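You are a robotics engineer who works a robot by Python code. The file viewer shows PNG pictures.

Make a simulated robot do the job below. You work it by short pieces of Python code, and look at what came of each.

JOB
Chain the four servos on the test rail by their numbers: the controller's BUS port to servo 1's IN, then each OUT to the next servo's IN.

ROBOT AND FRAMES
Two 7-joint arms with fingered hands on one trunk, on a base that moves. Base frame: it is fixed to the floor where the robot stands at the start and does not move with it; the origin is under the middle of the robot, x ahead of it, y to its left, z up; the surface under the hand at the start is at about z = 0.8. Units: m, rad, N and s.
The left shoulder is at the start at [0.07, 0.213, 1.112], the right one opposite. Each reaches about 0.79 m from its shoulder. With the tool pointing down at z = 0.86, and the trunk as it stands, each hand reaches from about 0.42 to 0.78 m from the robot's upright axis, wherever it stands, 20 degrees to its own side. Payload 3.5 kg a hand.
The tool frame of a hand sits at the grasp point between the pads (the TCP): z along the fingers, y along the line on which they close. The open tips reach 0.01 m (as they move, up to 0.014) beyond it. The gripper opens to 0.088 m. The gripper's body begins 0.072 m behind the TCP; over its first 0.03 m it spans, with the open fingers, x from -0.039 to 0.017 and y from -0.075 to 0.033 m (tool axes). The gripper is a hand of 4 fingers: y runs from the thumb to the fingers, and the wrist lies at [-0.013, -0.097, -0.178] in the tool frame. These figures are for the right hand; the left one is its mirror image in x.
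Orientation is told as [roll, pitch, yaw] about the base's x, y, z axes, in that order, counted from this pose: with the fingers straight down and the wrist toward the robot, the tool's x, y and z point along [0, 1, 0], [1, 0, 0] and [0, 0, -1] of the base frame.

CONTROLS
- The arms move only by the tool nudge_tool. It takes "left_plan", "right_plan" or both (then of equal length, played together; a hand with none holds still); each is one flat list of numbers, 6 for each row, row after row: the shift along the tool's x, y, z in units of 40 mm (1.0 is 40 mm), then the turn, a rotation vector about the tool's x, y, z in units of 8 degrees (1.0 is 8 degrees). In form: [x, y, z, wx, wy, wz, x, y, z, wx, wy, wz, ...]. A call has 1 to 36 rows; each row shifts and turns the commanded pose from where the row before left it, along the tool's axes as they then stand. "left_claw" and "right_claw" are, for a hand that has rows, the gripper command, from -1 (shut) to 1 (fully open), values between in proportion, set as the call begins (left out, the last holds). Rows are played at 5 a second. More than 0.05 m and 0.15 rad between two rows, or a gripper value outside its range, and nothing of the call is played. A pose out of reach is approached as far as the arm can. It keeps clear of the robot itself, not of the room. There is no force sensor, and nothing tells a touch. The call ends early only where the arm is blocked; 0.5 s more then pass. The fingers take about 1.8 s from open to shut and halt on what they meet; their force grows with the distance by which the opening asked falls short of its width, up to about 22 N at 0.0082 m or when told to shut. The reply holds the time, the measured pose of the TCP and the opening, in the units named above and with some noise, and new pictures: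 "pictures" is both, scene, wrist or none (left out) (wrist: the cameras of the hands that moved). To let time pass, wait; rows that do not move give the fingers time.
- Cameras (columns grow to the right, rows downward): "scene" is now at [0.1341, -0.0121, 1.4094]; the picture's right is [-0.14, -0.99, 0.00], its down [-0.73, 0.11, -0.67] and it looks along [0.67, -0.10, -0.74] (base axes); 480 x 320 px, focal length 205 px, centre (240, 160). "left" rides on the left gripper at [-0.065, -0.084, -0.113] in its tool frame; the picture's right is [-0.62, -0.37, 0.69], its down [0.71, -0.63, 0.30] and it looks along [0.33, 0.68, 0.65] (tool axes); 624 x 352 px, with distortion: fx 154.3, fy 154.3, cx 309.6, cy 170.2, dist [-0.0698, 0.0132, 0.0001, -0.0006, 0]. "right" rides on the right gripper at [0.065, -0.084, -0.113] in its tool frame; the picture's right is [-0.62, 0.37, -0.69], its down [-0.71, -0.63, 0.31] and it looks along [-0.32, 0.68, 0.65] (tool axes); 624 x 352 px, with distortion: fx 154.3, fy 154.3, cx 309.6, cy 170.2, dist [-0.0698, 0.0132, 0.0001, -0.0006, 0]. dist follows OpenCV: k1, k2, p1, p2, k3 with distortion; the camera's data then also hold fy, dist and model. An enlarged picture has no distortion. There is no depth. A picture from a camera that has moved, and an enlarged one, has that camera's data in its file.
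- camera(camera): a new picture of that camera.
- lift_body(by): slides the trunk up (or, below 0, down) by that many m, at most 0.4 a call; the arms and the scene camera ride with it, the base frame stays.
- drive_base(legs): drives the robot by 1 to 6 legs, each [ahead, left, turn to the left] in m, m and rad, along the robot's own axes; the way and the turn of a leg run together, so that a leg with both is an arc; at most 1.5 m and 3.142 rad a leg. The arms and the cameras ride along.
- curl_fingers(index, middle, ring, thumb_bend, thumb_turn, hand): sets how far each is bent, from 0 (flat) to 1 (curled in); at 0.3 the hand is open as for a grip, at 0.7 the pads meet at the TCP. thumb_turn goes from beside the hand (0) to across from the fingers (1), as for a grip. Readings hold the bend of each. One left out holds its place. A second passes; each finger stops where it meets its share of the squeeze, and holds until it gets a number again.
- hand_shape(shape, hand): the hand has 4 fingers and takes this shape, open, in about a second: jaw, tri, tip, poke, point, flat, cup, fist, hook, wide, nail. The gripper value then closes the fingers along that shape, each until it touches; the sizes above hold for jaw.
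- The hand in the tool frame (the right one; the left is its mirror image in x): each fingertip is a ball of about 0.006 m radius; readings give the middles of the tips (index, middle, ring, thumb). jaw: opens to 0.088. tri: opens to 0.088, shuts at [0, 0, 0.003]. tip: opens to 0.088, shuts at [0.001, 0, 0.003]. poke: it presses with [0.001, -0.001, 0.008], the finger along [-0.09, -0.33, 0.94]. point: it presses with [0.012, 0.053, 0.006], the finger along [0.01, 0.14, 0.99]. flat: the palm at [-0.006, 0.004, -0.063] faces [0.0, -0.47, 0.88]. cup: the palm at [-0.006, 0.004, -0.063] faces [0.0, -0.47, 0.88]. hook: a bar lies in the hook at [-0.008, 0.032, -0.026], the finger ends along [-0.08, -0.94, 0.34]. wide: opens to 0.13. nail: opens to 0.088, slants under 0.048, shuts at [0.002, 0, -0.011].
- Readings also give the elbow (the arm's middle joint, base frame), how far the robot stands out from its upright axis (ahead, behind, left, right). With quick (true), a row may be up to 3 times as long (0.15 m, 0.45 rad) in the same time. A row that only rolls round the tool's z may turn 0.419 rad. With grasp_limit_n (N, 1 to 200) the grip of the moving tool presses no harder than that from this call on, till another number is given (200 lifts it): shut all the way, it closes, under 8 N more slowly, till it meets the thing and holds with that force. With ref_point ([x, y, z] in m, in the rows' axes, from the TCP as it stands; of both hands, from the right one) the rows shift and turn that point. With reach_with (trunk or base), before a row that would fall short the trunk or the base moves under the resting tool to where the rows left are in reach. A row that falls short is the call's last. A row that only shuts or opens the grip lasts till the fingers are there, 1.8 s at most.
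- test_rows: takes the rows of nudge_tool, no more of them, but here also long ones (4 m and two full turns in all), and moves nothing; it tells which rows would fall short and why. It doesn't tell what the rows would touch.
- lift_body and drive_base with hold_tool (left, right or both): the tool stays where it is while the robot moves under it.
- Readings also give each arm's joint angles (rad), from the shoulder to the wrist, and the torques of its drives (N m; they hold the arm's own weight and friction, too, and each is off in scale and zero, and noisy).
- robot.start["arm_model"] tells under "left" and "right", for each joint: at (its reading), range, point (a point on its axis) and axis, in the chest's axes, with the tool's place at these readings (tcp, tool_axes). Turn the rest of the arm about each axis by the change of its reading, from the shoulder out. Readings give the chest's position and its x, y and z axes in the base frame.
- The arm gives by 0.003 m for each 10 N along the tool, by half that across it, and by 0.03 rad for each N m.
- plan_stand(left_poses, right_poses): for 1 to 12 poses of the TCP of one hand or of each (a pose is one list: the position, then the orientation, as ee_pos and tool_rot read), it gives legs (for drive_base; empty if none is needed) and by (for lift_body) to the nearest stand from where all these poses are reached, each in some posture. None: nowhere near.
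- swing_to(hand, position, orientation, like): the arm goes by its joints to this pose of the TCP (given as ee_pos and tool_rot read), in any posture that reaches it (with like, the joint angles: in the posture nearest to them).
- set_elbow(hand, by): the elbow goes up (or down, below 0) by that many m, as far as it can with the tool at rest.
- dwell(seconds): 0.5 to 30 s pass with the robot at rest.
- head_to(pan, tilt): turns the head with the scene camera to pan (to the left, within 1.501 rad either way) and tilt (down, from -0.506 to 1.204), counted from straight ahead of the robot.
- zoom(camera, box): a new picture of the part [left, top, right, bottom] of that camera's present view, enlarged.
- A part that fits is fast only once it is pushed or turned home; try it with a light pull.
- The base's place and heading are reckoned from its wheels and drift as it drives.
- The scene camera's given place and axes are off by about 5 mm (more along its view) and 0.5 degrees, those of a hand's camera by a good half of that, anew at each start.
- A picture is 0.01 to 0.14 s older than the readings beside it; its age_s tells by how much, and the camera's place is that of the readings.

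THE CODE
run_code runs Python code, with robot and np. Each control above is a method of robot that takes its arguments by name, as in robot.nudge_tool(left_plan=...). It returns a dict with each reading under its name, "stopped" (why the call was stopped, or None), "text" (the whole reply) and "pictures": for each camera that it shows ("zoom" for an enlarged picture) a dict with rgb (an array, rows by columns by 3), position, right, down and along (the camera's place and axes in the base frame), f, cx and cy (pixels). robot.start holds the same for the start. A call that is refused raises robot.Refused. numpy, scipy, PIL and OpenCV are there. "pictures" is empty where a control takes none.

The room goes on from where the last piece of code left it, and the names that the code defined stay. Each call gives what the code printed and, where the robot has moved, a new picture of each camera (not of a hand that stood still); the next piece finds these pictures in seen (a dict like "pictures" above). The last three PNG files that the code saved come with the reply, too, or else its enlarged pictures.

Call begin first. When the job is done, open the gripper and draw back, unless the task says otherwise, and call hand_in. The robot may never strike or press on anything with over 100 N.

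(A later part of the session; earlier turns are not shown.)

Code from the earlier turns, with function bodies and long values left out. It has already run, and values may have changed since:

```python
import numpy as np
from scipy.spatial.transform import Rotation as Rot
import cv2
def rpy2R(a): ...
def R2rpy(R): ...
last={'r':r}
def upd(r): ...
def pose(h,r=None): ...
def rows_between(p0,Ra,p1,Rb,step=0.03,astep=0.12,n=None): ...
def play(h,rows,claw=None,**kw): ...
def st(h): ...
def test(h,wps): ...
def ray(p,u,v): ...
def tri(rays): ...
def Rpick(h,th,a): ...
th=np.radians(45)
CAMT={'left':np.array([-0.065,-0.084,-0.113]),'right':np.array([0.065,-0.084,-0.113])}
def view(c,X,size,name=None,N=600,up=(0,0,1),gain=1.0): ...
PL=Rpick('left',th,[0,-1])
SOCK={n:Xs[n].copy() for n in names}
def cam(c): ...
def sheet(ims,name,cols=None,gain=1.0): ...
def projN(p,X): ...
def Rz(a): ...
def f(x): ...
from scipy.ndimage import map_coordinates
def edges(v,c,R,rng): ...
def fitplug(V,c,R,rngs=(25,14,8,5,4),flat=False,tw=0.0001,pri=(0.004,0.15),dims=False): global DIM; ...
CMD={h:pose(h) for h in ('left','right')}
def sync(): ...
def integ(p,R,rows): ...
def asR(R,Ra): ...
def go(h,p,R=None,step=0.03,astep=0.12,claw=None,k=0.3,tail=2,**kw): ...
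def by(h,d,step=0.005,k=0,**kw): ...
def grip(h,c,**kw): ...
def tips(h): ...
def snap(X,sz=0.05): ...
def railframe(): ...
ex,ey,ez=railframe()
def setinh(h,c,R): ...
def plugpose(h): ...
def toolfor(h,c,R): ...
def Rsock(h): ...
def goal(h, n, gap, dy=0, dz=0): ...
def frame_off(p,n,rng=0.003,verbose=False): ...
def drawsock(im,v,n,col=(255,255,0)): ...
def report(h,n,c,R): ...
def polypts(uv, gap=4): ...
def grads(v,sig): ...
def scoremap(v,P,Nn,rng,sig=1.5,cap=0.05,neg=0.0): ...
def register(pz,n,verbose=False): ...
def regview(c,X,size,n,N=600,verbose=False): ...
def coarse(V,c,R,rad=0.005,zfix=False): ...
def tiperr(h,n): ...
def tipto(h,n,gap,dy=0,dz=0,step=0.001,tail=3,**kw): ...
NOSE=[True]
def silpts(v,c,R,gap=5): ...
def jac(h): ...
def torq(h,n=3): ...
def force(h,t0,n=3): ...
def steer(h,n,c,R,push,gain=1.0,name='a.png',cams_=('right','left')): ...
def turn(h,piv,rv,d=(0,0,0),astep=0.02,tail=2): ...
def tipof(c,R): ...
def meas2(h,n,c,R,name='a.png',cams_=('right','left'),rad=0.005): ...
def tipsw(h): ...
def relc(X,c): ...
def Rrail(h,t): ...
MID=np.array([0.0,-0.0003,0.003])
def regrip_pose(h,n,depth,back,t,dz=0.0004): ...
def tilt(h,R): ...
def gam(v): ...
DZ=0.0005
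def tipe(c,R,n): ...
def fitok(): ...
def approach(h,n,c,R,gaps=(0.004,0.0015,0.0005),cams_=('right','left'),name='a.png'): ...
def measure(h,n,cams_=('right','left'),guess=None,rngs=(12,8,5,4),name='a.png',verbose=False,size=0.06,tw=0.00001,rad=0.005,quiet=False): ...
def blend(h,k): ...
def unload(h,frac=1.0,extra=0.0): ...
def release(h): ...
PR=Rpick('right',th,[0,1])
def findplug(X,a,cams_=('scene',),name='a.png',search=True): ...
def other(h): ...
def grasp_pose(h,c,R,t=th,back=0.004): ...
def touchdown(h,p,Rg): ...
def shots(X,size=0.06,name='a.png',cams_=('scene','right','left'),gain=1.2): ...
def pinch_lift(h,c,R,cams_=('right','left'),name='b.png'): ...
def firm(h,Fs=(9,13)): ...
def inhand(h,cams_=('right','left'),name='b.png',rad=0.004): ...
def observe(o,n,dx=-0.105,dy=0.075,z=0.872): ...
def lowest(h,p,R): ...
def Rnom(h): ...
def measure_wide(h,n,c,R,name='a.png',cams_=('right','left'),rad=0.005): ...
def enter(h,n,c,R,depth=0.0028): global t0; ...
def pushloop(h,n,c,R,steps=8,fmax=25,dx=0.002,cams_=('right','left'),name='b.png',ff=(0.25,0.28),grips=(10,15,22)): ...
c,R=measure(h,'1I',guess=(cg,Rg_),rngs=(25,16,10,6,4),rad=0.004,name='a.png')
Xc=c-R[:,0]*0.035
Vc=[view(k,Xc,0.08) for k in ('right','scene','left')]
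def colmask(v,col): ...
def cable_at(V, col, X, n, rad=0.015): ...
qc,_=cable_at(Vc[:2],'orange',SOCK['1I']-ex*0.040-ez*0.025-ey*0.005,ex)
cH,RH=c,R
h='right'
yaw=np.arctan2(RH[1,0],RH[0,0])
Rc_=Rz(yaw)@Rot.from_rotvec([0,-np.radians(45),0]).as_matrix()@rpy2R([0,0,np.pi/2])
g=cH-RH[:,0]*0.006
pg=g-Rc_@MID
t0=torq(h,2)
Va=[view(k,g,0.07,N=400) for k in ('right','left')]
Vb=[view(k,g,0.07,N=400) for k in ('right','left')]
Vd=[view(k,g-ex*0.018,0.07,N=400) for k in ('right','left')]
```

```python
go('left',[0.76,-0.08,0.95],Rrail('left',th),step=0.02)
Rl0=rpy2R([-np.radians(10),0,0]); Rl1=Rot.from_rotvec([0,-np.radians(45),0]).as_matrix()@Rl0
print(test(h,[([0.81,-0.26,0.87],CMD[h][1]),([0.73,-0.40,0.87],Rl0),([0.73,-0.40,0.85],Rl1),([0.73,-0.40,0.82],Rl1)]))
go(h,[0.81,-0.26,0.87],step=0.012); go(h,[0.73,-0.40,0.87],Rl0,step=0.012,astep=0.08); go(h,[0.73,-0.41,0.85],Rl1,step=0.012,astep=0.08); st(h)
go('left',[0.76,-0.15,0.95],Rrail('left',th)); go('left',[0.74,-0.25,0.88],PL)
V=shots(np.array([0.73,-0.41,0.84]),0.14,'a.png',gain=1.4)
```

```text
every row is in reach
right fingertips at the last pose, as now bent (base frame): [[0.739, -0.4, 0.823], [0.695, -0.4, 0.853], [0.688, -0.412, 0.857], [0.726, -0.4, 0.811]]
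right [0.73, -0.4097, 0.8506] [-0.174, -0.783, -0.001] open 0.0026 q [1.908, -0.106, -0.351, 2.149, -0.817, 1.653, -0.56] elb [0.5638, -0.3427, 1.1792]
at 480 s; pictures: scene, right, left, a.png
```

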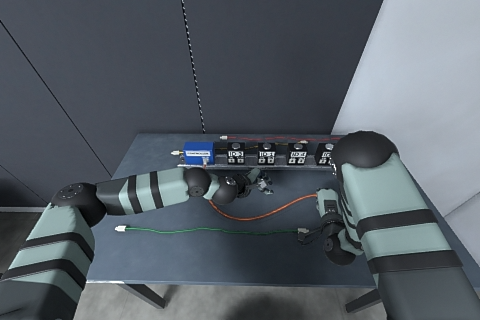

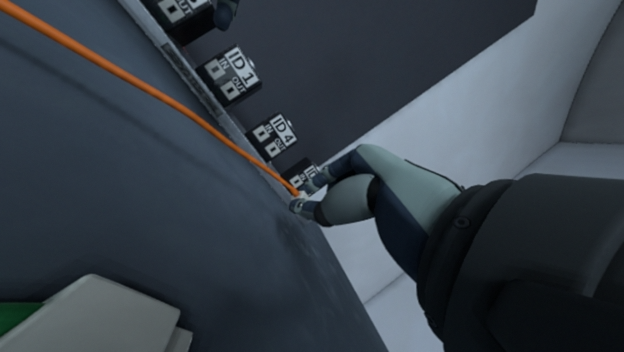

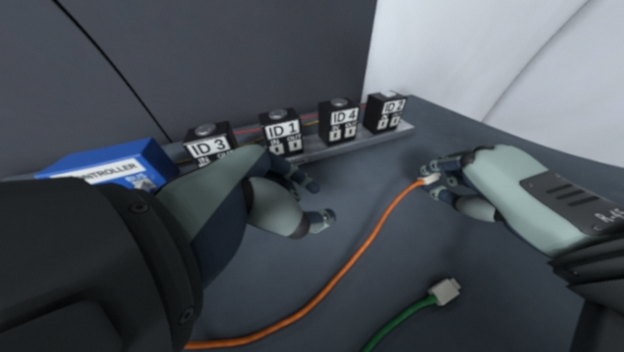

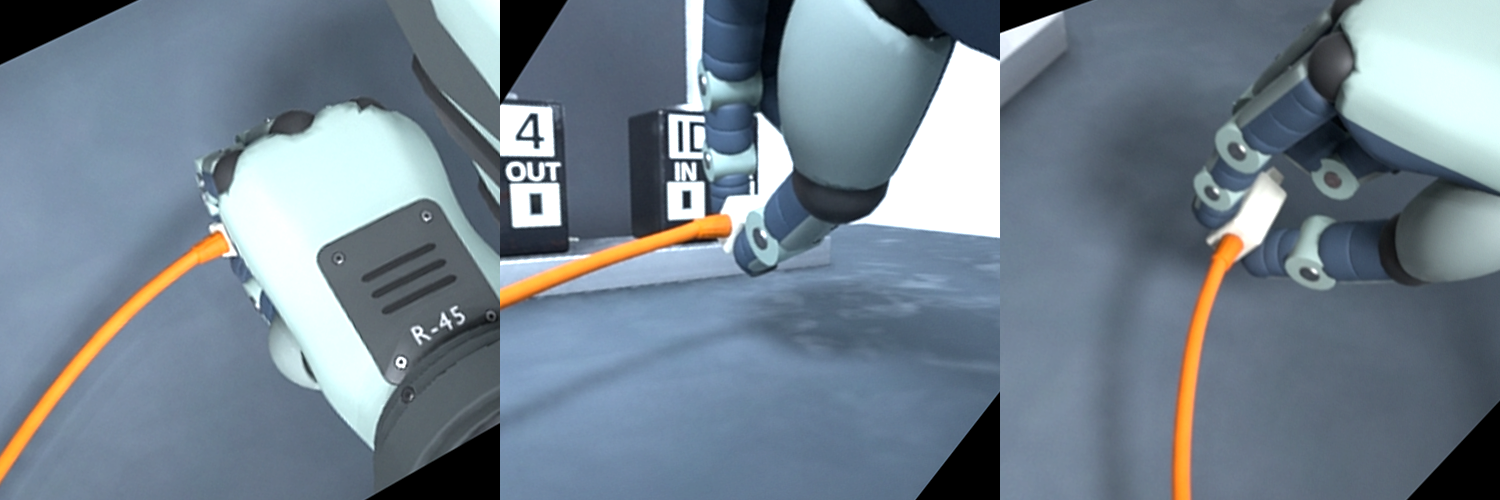

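```python
go(h,[0.73,-0.41,0.83],step=0.005,k=0.3); t0=torq(h,2)
by(h,[0,0,-0.008],step=0.002); print('F',force(h,t0,2))
grip(h,-0.4); play(h,[0.]*12)
by(h,[-0.02,-0.004,0.02],step=0.005); by(h,[0,-0.03,0.05],step=0.015)
go(h,[0.72,-0.55,0.88],PR,claw=-0.5)
Ps=cam('scene'); V=shots(np.array([0.74,-0.415,0.805]),0.10,'a.png',gain=1.3)
```

```text
F [-0.2  0.5  0.5]
  !! right off by [-8.2 80.3  8.2] [-0.702 -0.553 -0.29 ]
at 493 s; pictures: scene, right, a.png
```

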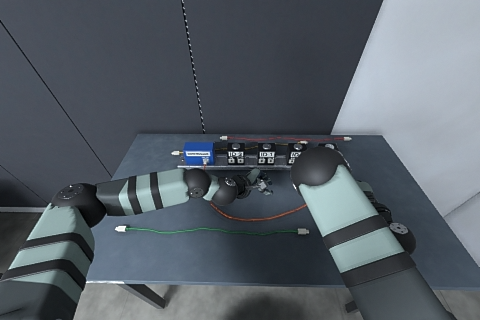

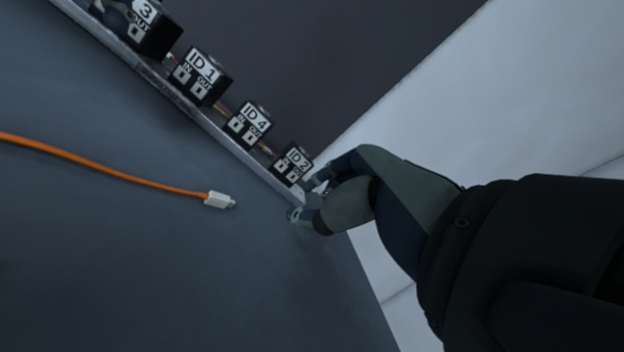

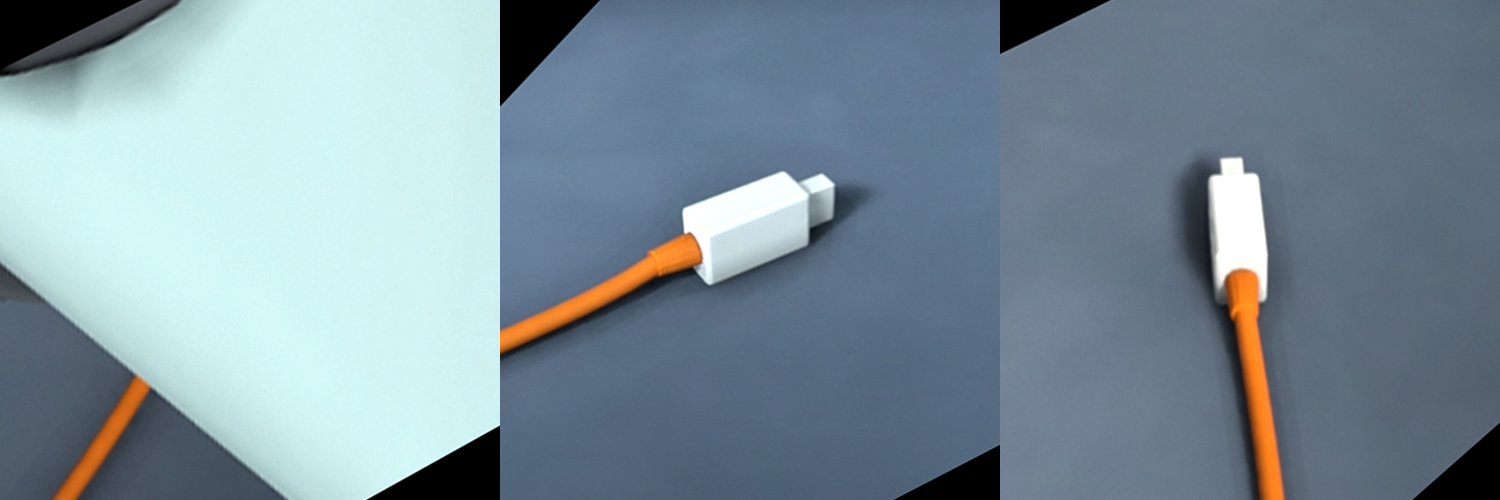

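```python
print(last['r']['text'][-900:])
def swing(h,p,R,like=None):
    R=asR(R,None); kw={} if like is None else dict(like=[float(x) for x in like])
    r=upd(robot.swing_to(hand=h,position=[float(x) for x in p],orientation=[float(x) for x in R2rpy(R)],**kw)); CMD[h]=(np.array(p,float),R); blend(h,0.3); st(h); return r
QP=[2.2,0.6,0.35,1.9,-0.3,0.17,-0.05]
def go(h,p,R=None,step=0.03,astep=0.12,claw=None,k=0.3,tail=2,**kw):
    p0,Ra=CMD[h]; R=asR(R,Ra); p=np.array(p,float)
    r=play(h,rows_between(p0,Ra,p,R,step,astep)+[0.]*6*tail,claw,**kw)
    pm,Rm=pose(h)
    if r.get('stopped') or np.linalg.norm(pm-p)>0.02 or np.linalg.norm(Rot.from_matrix(Rm@R.T).as_rotvec())>0.08:
        CMD[h]=pose(h); print(r['text'][-400:]); raise RuntimeError('move of %s fell short'%h)
    CMD[h]=(p,R); go.e=blend(h,k); return r
CMD['right']=pose('right'); st('right')
go('right',CMD['right'][0]+[0,0,0.07],k=0.5)
swing('right',[0.72,-0.55,0.96],PR,QP)
```

```text
, -0.606, -0.084]
right_opening: 0.0233
right_shape: tip
right_bend: [0.6, 0.93, 0.95, 0.59, 1.0]
right_fingertips: [[-0.0001, 0.0172, 0.0032], [-0.0073, -0.003, -0.0401], [-0.0211, -0.0062, -0.0476], [0.0005, -0.0179, 0.0029]]
right_joint angles: [1.819, -0.326, -0.513, 2.225, 1.07, 1.595, 1.747]
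right_joint torques: [10.88, 0.23, -4.66, 0.45, 0.55, -0.07, -0.02]
right_elbow: [0.5604, -0.2848, 1.1529]
right hand out of reach, approached as far as the arm can: row 3 (row 3: the arm would meet the robot's body; short by 0.005 m and 0.052 rad)
right joints allow a turn about the tool's z of: [0.175, 0.0]
trunk travel left (down, up): [-0.671, 0.169]
robot x, y, heading: [0.2076, -0.153, -0.007]
stands out: [0.569, 0.265, 0.364, 0.369]
chest position: [0.2133, -0.1515, 1.1083]
chest axes: [[1.0, -0.0043, -0.0034], [0.0043, 1.0, 0.0003], [0.0034, -0.0003, 1.0]]
head pan, tilt: [0.002, 0.798]
right [0.7118, -0.4697, 0.8882] [0.087, -0.606, -0.084] open 0.0233 q [1.819, -0.326, -0.513, 2.225, 1.07, 1.595, 1.747] elb [0.5604, -0.2848, 1.1529]
the robot's body; short by 0.023 m and 0.0 rad)
right joints allow a turn about the tool's z of: [0.175, 0.0]
trunk travel left (down, up): [-0.671, 0.169]
robot x, y, heading: [0.2076, -0.153, -0.007]
stands out: [0.569, 0.265, 0.364, 0.367]
chest position: [0.2134, -0.1513, 1.1082]
chest axes: [[1.0, -0.0042, -0.0035], [0.0042, 1.0, 0.0001], [0.0035, -0.0001, 1.0]]
head pan, tilt: [0.002, 0.798]
Traceback (most recent call last):
  File "code77", line 14, in <module>
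    go('right',CMD['right'][0]+[0,0,0.07],k=0.5)
    ~~^^^^^^^^^^^^^^^^^^^^^^^^^^^^^^^^^^^^^^^^^^
  File "code77", line 11, in go
    CMD[h]=pose(h); print(r['text'][-400:]); raise RuntimeError('move of %s fell short'%h)
                                             ^^^^^^^^^^^^^^^^^^^^^^^^^^^^^^^^^^^^^^^^^^^^^
RuntimeError: move of right fell short
at 494 s; pictures: scene
```

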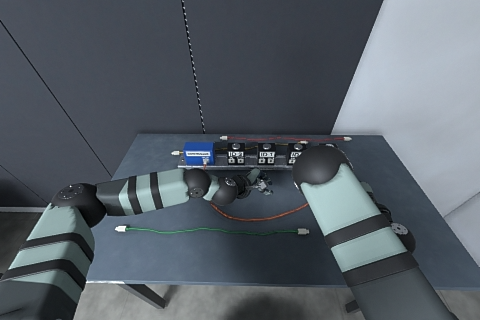

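```python
r=upd(robot.set_elbow(hand='right',by=0.08)); st('right'); CMD['right']=pose('right')
print(test('right',[([0.73,-0.47,0.93],[0,-0.1,0]),([0.72,-0.55,0.96],PR)]))
```

```text
right [0.7122, -0.4694, 0.8879] [0.086, -0.606, -0.083] open 0.0238 q [1.829, -0.319, -0.497, 2.229, 1.065, 1.593, 1.724] elb [0.5612, -0.2896, 1.1551]
right hand would fall short: row 1, 2, 3, 4 (row 1: the arm would meet the robot's body; short by 0.023 m and 0.244 rad; another posture of the arm reaches the last pose; with reach_with the robot looks for a place from which the rows are in reach)
right fingertips at the last pose, as now bent (base frame): [[0.736, -0.547, 0.959], [0.716, -0.582, 0.984], [0.713, -0.597, 0.979], [0.701, -0.548, 0.959]]
at 494 s; pictures: scene
```

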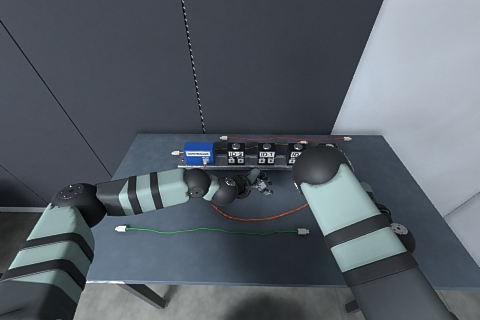

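```python
r=upd(robot.lift_body(by=0.09)); sync()
swing('right',[0.72,-0.55,1.05],PR,QP)
r=upd(robot.lift_body(by=-0.09)); sync(); print(r['chest position']); st('left'); st('right')
for k_ in ('left','right'):
    for dz_ in (0.012,-0.012): by(k_,[0,0,dz_],step=0.02,k=0.45)
def findplug(X,a,cams_=('scene',),name='a.png',search=True,up=False):
    NOSE[0]=True; z=0.807 if up else 0.805; X=np.array([X[0],X[1],z]); V=[view(k,X,0.07) for k in cams_]; best=None
    a0=np.arctan2(a[1],a[0]); Ru=Rot.from_rotvec([-np.pi/2,0,0]).as_matrix() if up else np.eye(3)
    for da in (np.radians(np.arange(-30,31,6)) if search else [0]):
        R=Rz(a0+da)@Ru; c=coarse(V[:1],X,R,0.012 if search else 0.005,zfix=True)
        if best is None or coarse.s>best[0]: best=(coarse.s,c,R)
    c=best[1]; R=best[2]
    if len(V)>1: c=coarse(V,c,R,0.003,zfix=True)
    c,R=fitplug(V,c,R,flat=False if up else 0.805,tw=0.0005,rngs=(20,12,8,5,4)); sheet(fitplug.ims,name)
    print('plug',c.round(4),'dir %.1f'%np.degrees(np.arctan2(R[1,0],R[0,0])),'score %.2f'%best[0],fitplug.q,(fitplug.off*1000).round(1).tolist())
    return c,R
cP,RP=findplug([0.742,-0.417],[0,-1],('scene','left','right'),up=True); print(RP.round(2))
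```

```text
right [0.7202, -0.5507, 1.048] [0.792, 0.003, -0.001] open 0.0239 q [2.471, 0.848, -0.419, 1.424, -0.862, -0.592, -0.056] elb [0.413, -0.593, 1.327]
[0.2124, -0.1538, 1.1089]
left [0.7399, -0.2497, 0.8822] [-0.786, -0.002, -0.001] open 0.0208 q [1.398, 0.421, 1.541, 1.759, 0.531, 0.578, -0.349] elb [0.5595, 0.1519, 1.0587]
right [0.7204, -0.5497, 0.9612] [0.791, 0.002, 0.001] open 0.0239 q [2.471, 0.845, -0.421, 1.424, -0.864, -0.592, -0.054] elb [0.4169, -0.5939, 1.2401]
plug [ 0.7434 -0.4141  0.8068] dir -63.6 score 0.87 [(111, 0.02), (97, 0.03), (128, 0.49)] [[0.0, 0.2, -0.3], [0.2, -0.2, 1.6], [-1.0, 0.0, 0.1]]
[[ 0.44  0.02  0.9 ]
 [-0.9  -0.01  0.44]
 [ 0.01 -1.    0.01]]
at 504 s; pictures: scene, right, a.png
```

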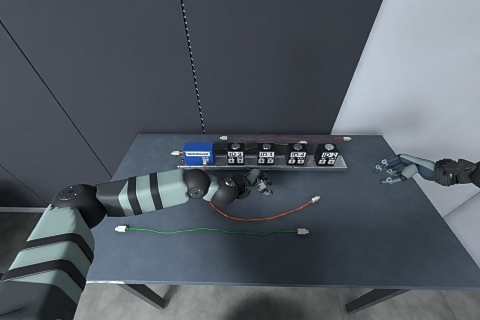

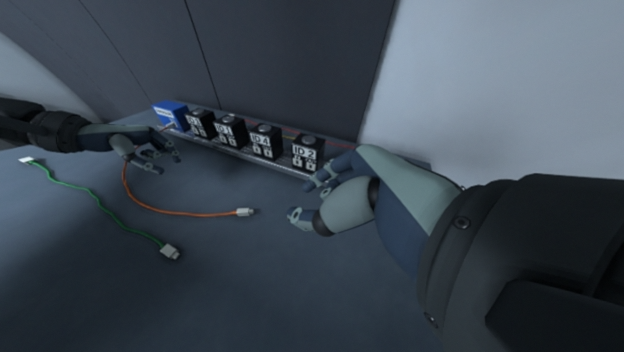

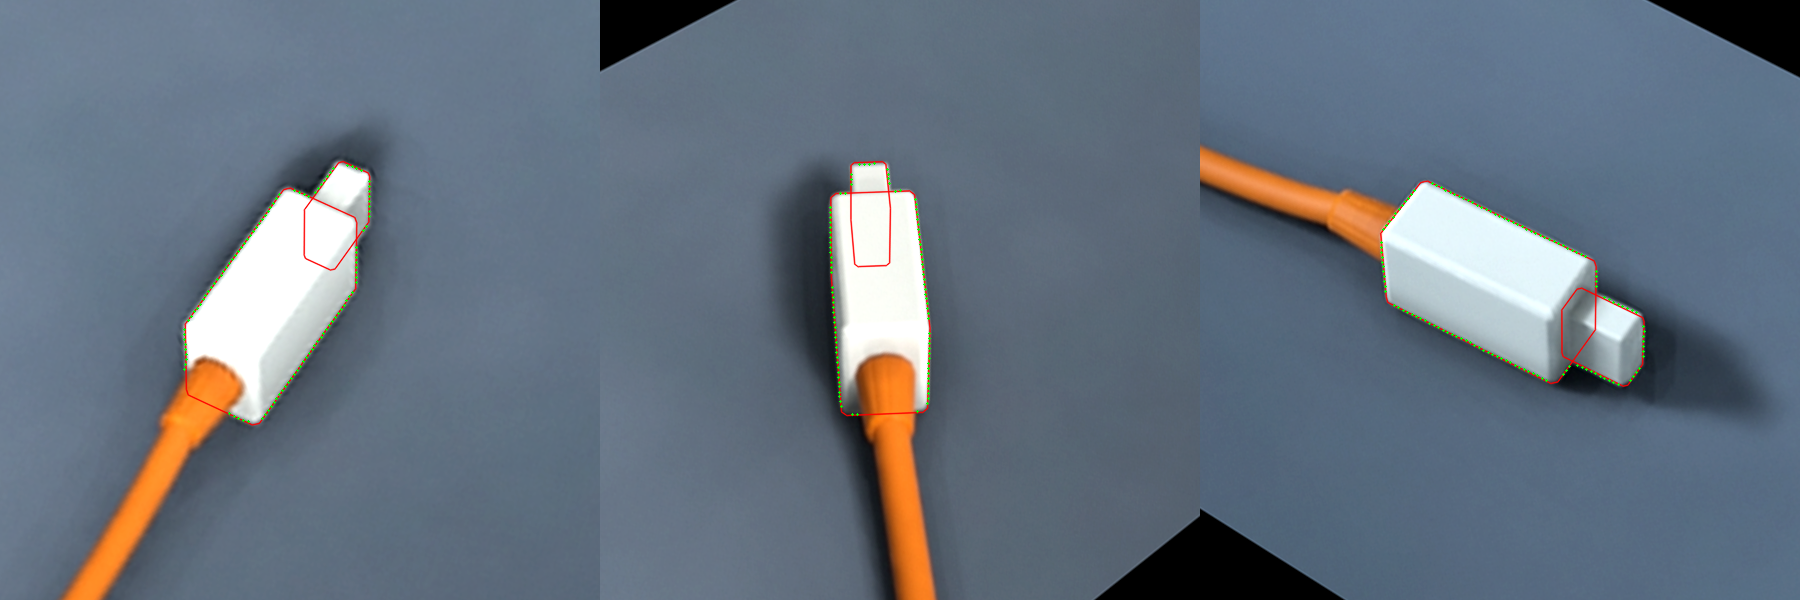

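```python
h='right'; a=RP[:,0]*[1,1,0]; a/=np.linalg.norm(a)
Rg=Rpick(h,np.radians(42),-a); tg=cP+a*0.007; tg[2]=0.8085; p_=tg-Rg@MID
def Rgrip(h,R,t):
    # inserting hand's pose for a plug frame R (for the right hand y_tool=-y_p, for the left +y_p)
    sg=1 if h=='left' else -1; y=sg*R[:,1]; z=R[:,0]*np.sin(t)-R[:,2]*np.cos(t); return np.array([np.cross(y,z),y,z]).T
RL=Rgrip('left',RP,np.radians(52)); print(RL.round(2))
cU=np.array([0.73,-0.36,0.885])
print(test(h,[(p_+[0,0,0.05],Rg),(p_,Rg),(cU,Rg)])); print(test('left',[(cU-RL[:,2]*0.09,RL),(cU,RL)]))
go(h,p_+[0,0,0.05],Rg,claw=-0.5); go(h,p_+[0,0,0.012],Rg,step=0.01,k=0.4); go(h,p_+[0,0,0.0005],Rg,step=0.004,k=0); st(h)
Va=[view(k,cP,0.06,N=400) for k in ('right','left')]
grip(h,-0.7,grasp_limit_n=6); grip(h,-1,grasp_limit_n=6); play(h,[0.]*18); print(tips(h))
by(h,[0,0,0.016],step=0.003); setinh(h,cP+[0,0,0.016],RP)
sheet(Va,'a.png',gain=1.3); c,R=inhand(h)
print([((R.T@(t-c))*1000).round(1).tolist() for t in tipsw(h)])
```

```text
[[-0.98  0.02 -0.2 ]
 [ 0.2  -0.01 -0.98]
 [-0.02 -1.    0.  ]]
every row is in reach
right fingertips at the last pose, as now bent (base frame): [[0.745, -0.35, 0.883], [0.742, -0.389, 0.91], [0.746, -0.404, 0.906], [0.713, -0.366, 0.884]]
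every row is in reach
left fingertips at the last pose, as now bent (base frame): [[0.729, -0.363, 0.868], [0.73, -0.319, 0.888], [0.718, -0.31, 0.89], [0.729, -0.362, 0.902]]
right [0.7471, -0.4209, 0.8115] [0.729, 0.001, 0.46] open 0.0239 q [1.738, 0.661, 0.089, 1.07, -0.944, -0.646, -0.241] elb [0.5126, -0.546, 1.1183]
(array([0.0007, 0.008 , 0.0017]), array([-0.0004, -0.0099,  0.0015]))
moved in hand [-0.8  0.4  0.8] [-6.   1.3  0.3] score 0.54 [(101, 0.49), (91, 1.47)]
[[8.3, -2.5, 8.7], [9.1, -0.8, -9.2]]
at 514 s; pictures: scene, right, a.png, b.png
```

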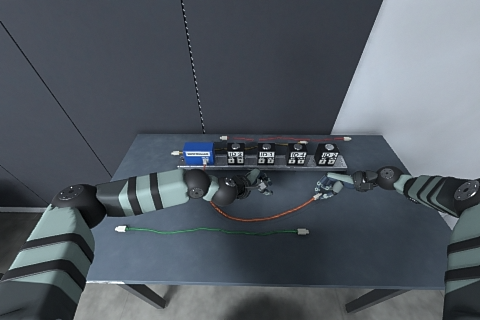

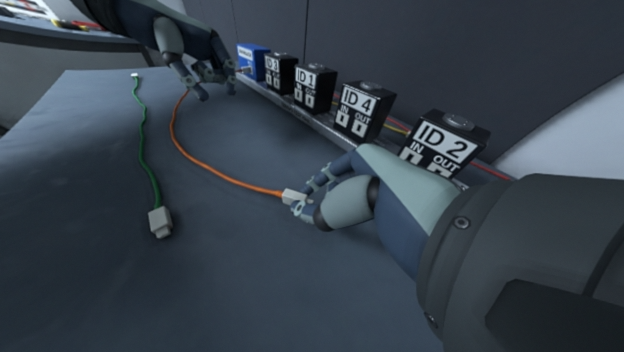

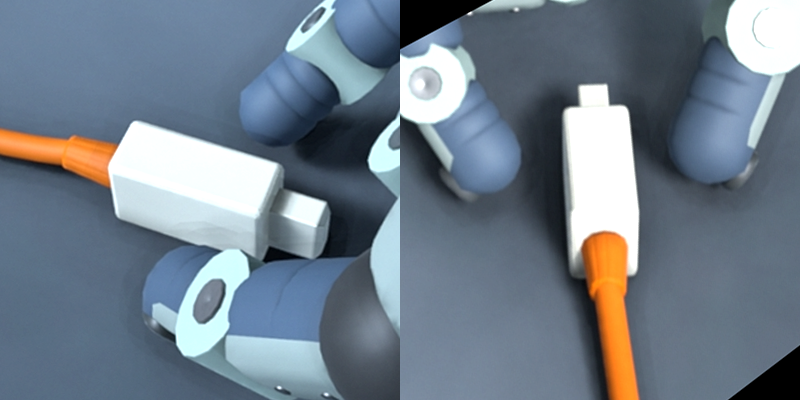

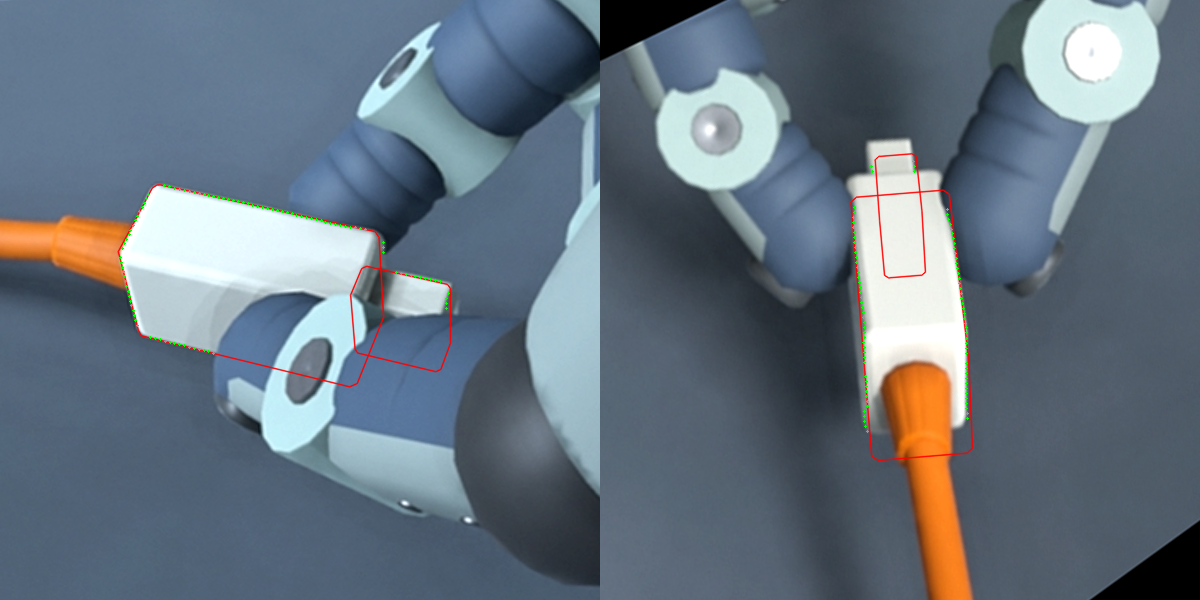

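```python
def fit_free(V,c,R,rots=((0,0,0),),rad=0.005,name='b.png'):
    NOSE[0]=True; best=None
    for rv in rots:
        Rn=R@Rot.from_rotvec(np.radians(rv)).as_matrix(); tot=0; rays=[]
        for v in V:
            P,Nn=silpts(v,c,Rn); sc=v['f']/np.linalg.norm(c-v['position']); rng=int(rad*sc)
            S_=scoremap(v,P,Nn,rng,sig=3.0,cap=0.025,neg=0.3); iy,ix=np.unravel_index(np.argmax(S_),S_.shape); tot+=S_.max()/len(V)
            uv=projN(v,c[None])[0]+.5+[ix-rng,iy-rng]; rays.append(ray(v,*uv))
        if best is None or tot>best[0]: best=(tot,Rn,rays,rv)
    X,_=tri(best[2]); V2=[]; offs=[]
    for v,(o,d) in zip(V,best[2]):
        off=X-(o+d*((X-o)@d)); w=dict(v); w['position']=v['position']+off; V2.append(w); offs.append(round(float(np.linalg.norm(off))*1000,1))
    c2,R2=fitplug(V2,X,best[1],tw=0.0004,rngs=(14,9,6,4)); sheet(fitplug.ims,name); fit_free.V=V2; fit_free.s=best[0]
    print('fit score %.2f'%best[0],best[3],fitplug.q,'miss',offs)
    return c2,R2
def inhand(h,cams_=('right','left'),name='b.png',rad=0.005,rots=((0,0,0),)):
    X,R=plugpose(h); V=[view(k,X+R[:,0]*0.004,0.06) for k in cams_]
    c2,R2=fit_free(V,X,R,rots,rad,name); setinh(h,c2,R2)
    print('moved in hand',((R.T@(c2-X))*1000).round(1),np.degrees(Rot.from_matrix(R.T@R2).as_rotvec()).round(1),'tips',[((R2.T@(t-c2))*1000).round(1).tolist() for t in tipsw(h)])
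    return c2,R2
grip(h,-1,grasp_limit_n=8)
go('left',[0.74,-0.22,0.95],PL); go('left',[0.75,-0.25,0.93],RL)
go(h,[0.74,-0.385,0.868],step=0.008)
c,R=plugpose(h)
go('left',c-RL[:,2]*0.06+[0,0,0.01],RL,claw=-0.42)
c,R=inhand(h,rots=[(0,0,a) for a in (0,-6,-12,-18,-24,6)],cams_=('right','left','scene')); print(R.round(2))
```

```text
fit score 0.57 (0, 0, 0) [(97, 0.06), (98, 0.45), (105, 0.45)] miss [0.2, 0.2, 0.2]
moved in hand [0.4 1.5 0.8] [ 3.7 -0.4  0.8] tips [[6.2, -3.0, 7.3], [7.8, -3.7, -9.5]]
[[ 0.46  0.05  0.89]
 [-0.88 -0.07  0.46]
 [ 0.09 -1.    0.01]]
at 524 s; pictures: scene, right, left, b.png
```

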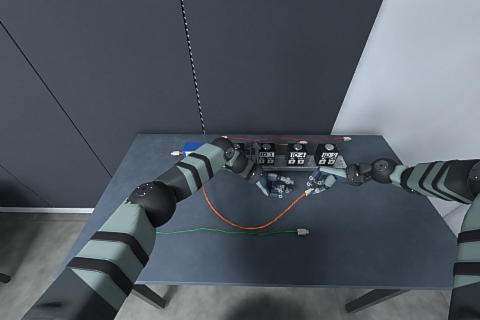

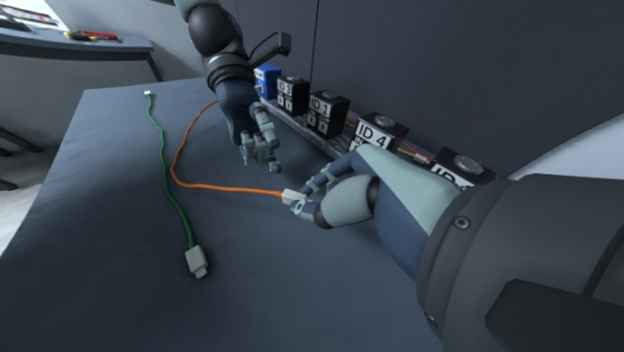

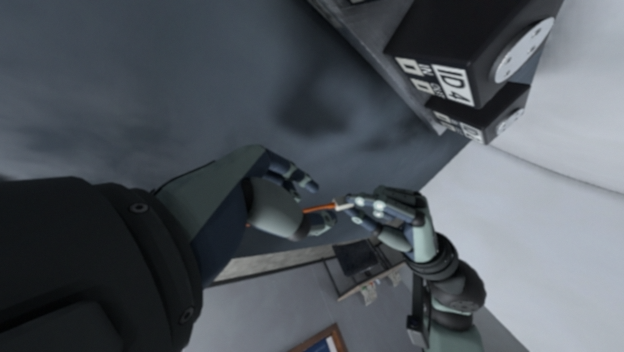

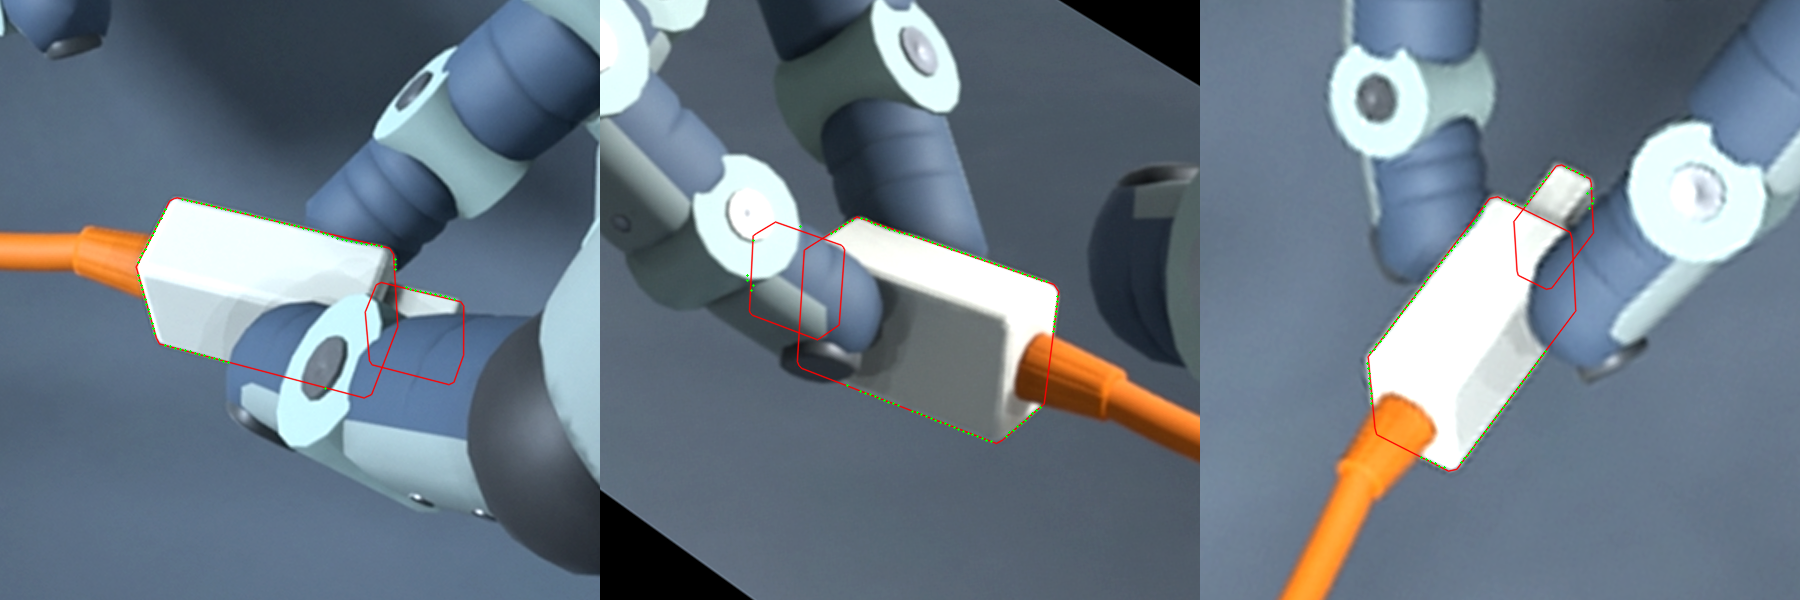

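```python
TG=np.radians(52)
def drawtips(im,v,h,col=(0,255,255)):
    for t,rad in zip(tipsw(h),(0.0056,0.0066)):
        uv=projN(v,t[None])[0]; rr=rad*v['f']/np.linalg.norm(t-v['position'])
        cv2.circle(im,(int(round(uv[0])),int(round(uv[1]))),int(round(rr)),col,1,cv2.LINE_AA)
    return im
def take_pose(h,c,R,back=0.005,t=TG):
    Rt=Rgrip(h,R,t); return c-R[:,0]*back-Rt@MID,Rt
h='left'
p_,Rt=take_pose(h,c,R)
go(h,p_+R[:,2]*0.02-R[:,0]*0.012,Rt,step=0.012,k=0.4); go(h,p_,Rt,step=0.005,k=0.3)
c,R=inhand('right',cams_=('right','left','scene'))
print([((R.T@(t-c))*1000).round(1).tolist() for t in tipsw(h)])
sheet([drawtips(im,v,h) for im,v in zip(fitplug.ims,fit_free.V)],'b.png')
```

```text
fit score 0.44 (0, 0, 0) [(90, 0.49), (88, 0.46), (76, 0.47)] miss [0.2, 0.3, 0.3]
moved in hand [ 0.3 -0.1 -0.4] [ 2.3 -2.1 -0.5] tips [[6.2, -2.6, 7.6], [7.2, -3.7, -10.7]]
[[-5.5, 19.2, -0.7], [-5.7, -19.5, 2.7]]
at 527 s; pictures: scene, left, b.png
```

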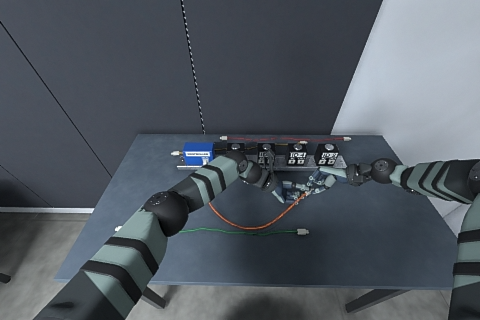

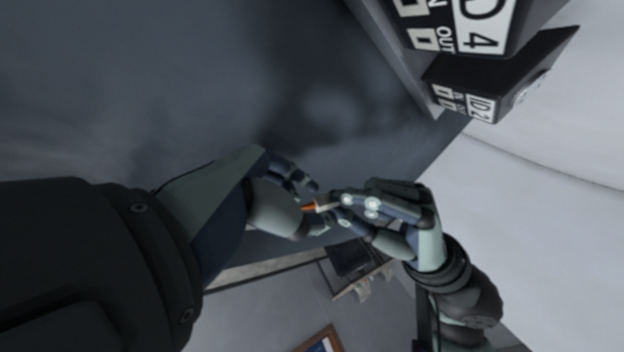

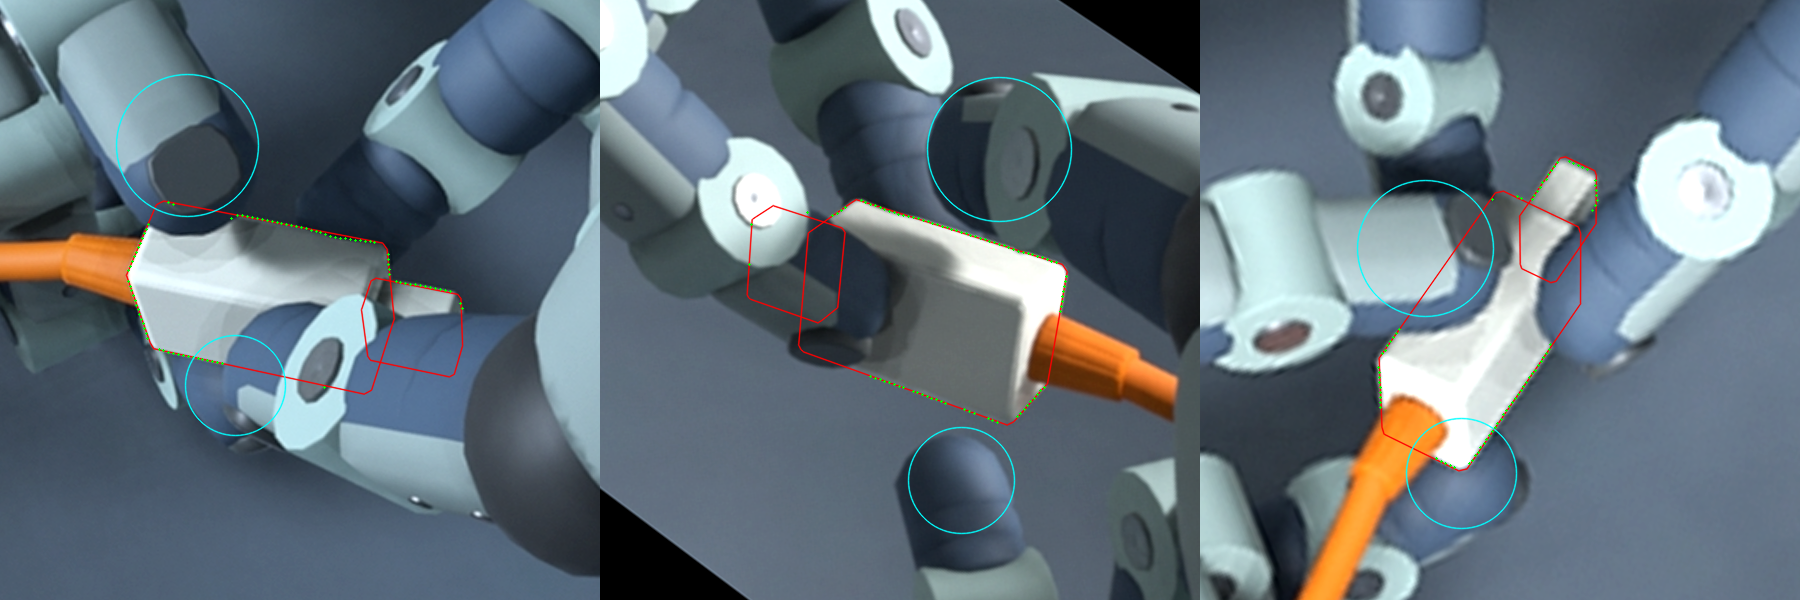

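```python
def handover(h,c,R):
    o=other(h)
    grip(h,-0.62,grasp_limit_n=5); grip(h,-1,grasp_limit_n=5); play(h,[0.]*18); print('taken',tips(h))
    setinh(h,c,R)
    grip(o,-0.55); go(o,CMD[o][0]-CMD[o][1][:,2]*0.02+R[:,0]*0.015,step=0.006,k=0); go(o,CMD[o][0]-CMD[o][1][:,2]*0.02+R[:,0]*0.02,step=0.012)
    return inhand(h)
c,R=handover('left',c,R)
sheet([drawtips(im,v,h) for im,v in zip(fitplug.ims,fit_free.V)],'b.png')
```

```text
taken (array([-0.001 ,  0.01  ,  0.0032]), array([-0.0006, -0.0122,  0.0021]))
fit score 0.49 (0, 0, 0) [(120, 0.36), (98, 0.44)] miss [0.6, 0.6]
moved in hand [0.7 1.1 0.1] [-4.1 -1.4 -4.9] tips [[-5.5, 10.0, 1.2], [-4.8, -12.4, 1.7]]
at 534 s; pictures: scene, right, left, b.png
```

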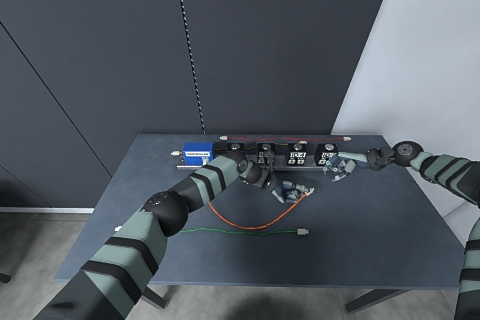

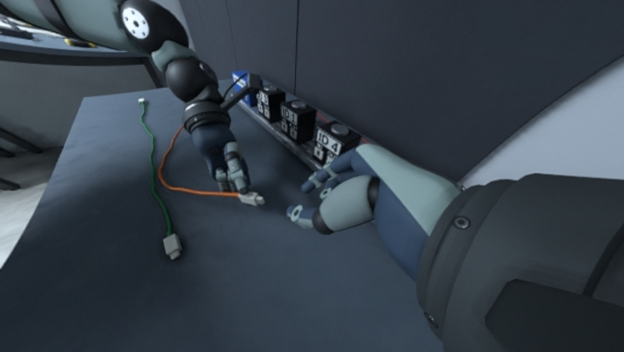

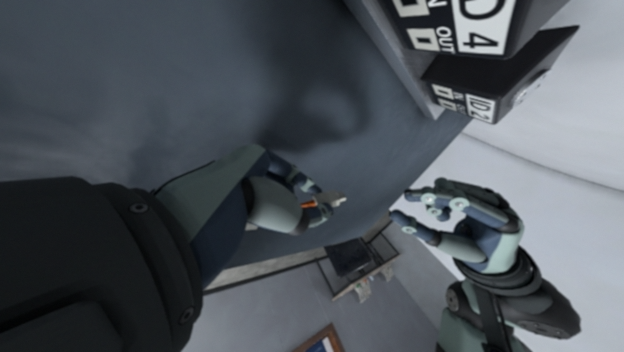

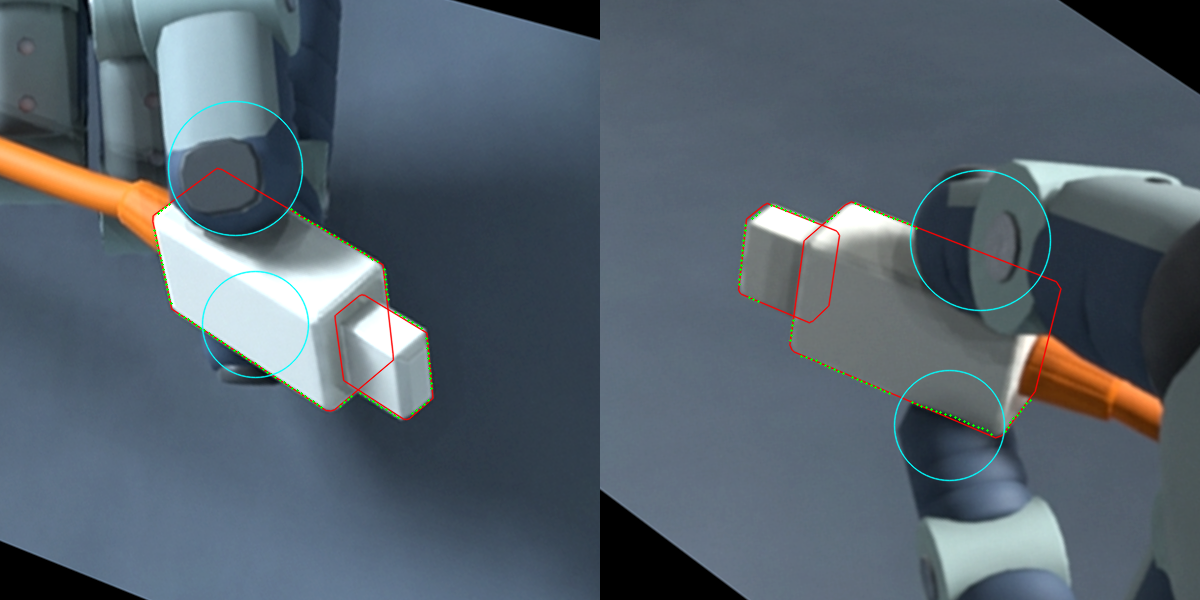

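```python
n='1I'
p_,R_=goal(h,n,0.02,dz=DZ); print(lowest(h,p_,R_))
go(h,p_-ex*0.05+ez*0.03-ey*0.02,R_,step=0.012,astep=0.08); go(h,p_,R_,step=0.012); st(h)
po,Ro=observe('right',n)
go('right',[0.74,-0.45,0.96],PR,claw=-0.9); go('right',po+[-0.02,-0.06,0.07],Ro); go('right',po,Ro); st('right')
c,R=measure_wide(h,n,*plugpose(h))
if fitok() and tilt(h,R)<12:
    setinh(h,c,R); go(h,*goal(h,n,0.008,dz=DZ),step=0.004,astep=0.04,k=0,tail=3)
    c,R=measure_wide(h,n,*plugpose(h),name='b.png')
```

```text
(np.float64(0.8135), array([ 0.81 , -0.113,  0.939]))
left [0.8395, -0.2334, 0.8493] [0.361, 1.468, 2.765] open 0.0115 q [1.045, 0.22, 2.054, 1.319, 0.773, 0.565, 1.307] elb [0.5387, 0.0996, 0.9711]
right [0.7839, -0.3116, 0.872] [-2.106, 1.568, 1.798] open 0.0047 q [2.063, 0.667, 0.29, 1.868, -0.332, 0.112, 1.826] elb [0.4974, -0.541, 1.199]
tip gap 21.61 dy -0.64 dz 2.12 mm | roll 3.1 pitch 2.4 yaw 1.1 deg
tip gap 8.41 dy 0.80 dz -0.13 mm | roll -0.1 pitch 0.3 yaw -0.2 deg
at 548 s; pictures: scene, right, left, a.png, b.png
```

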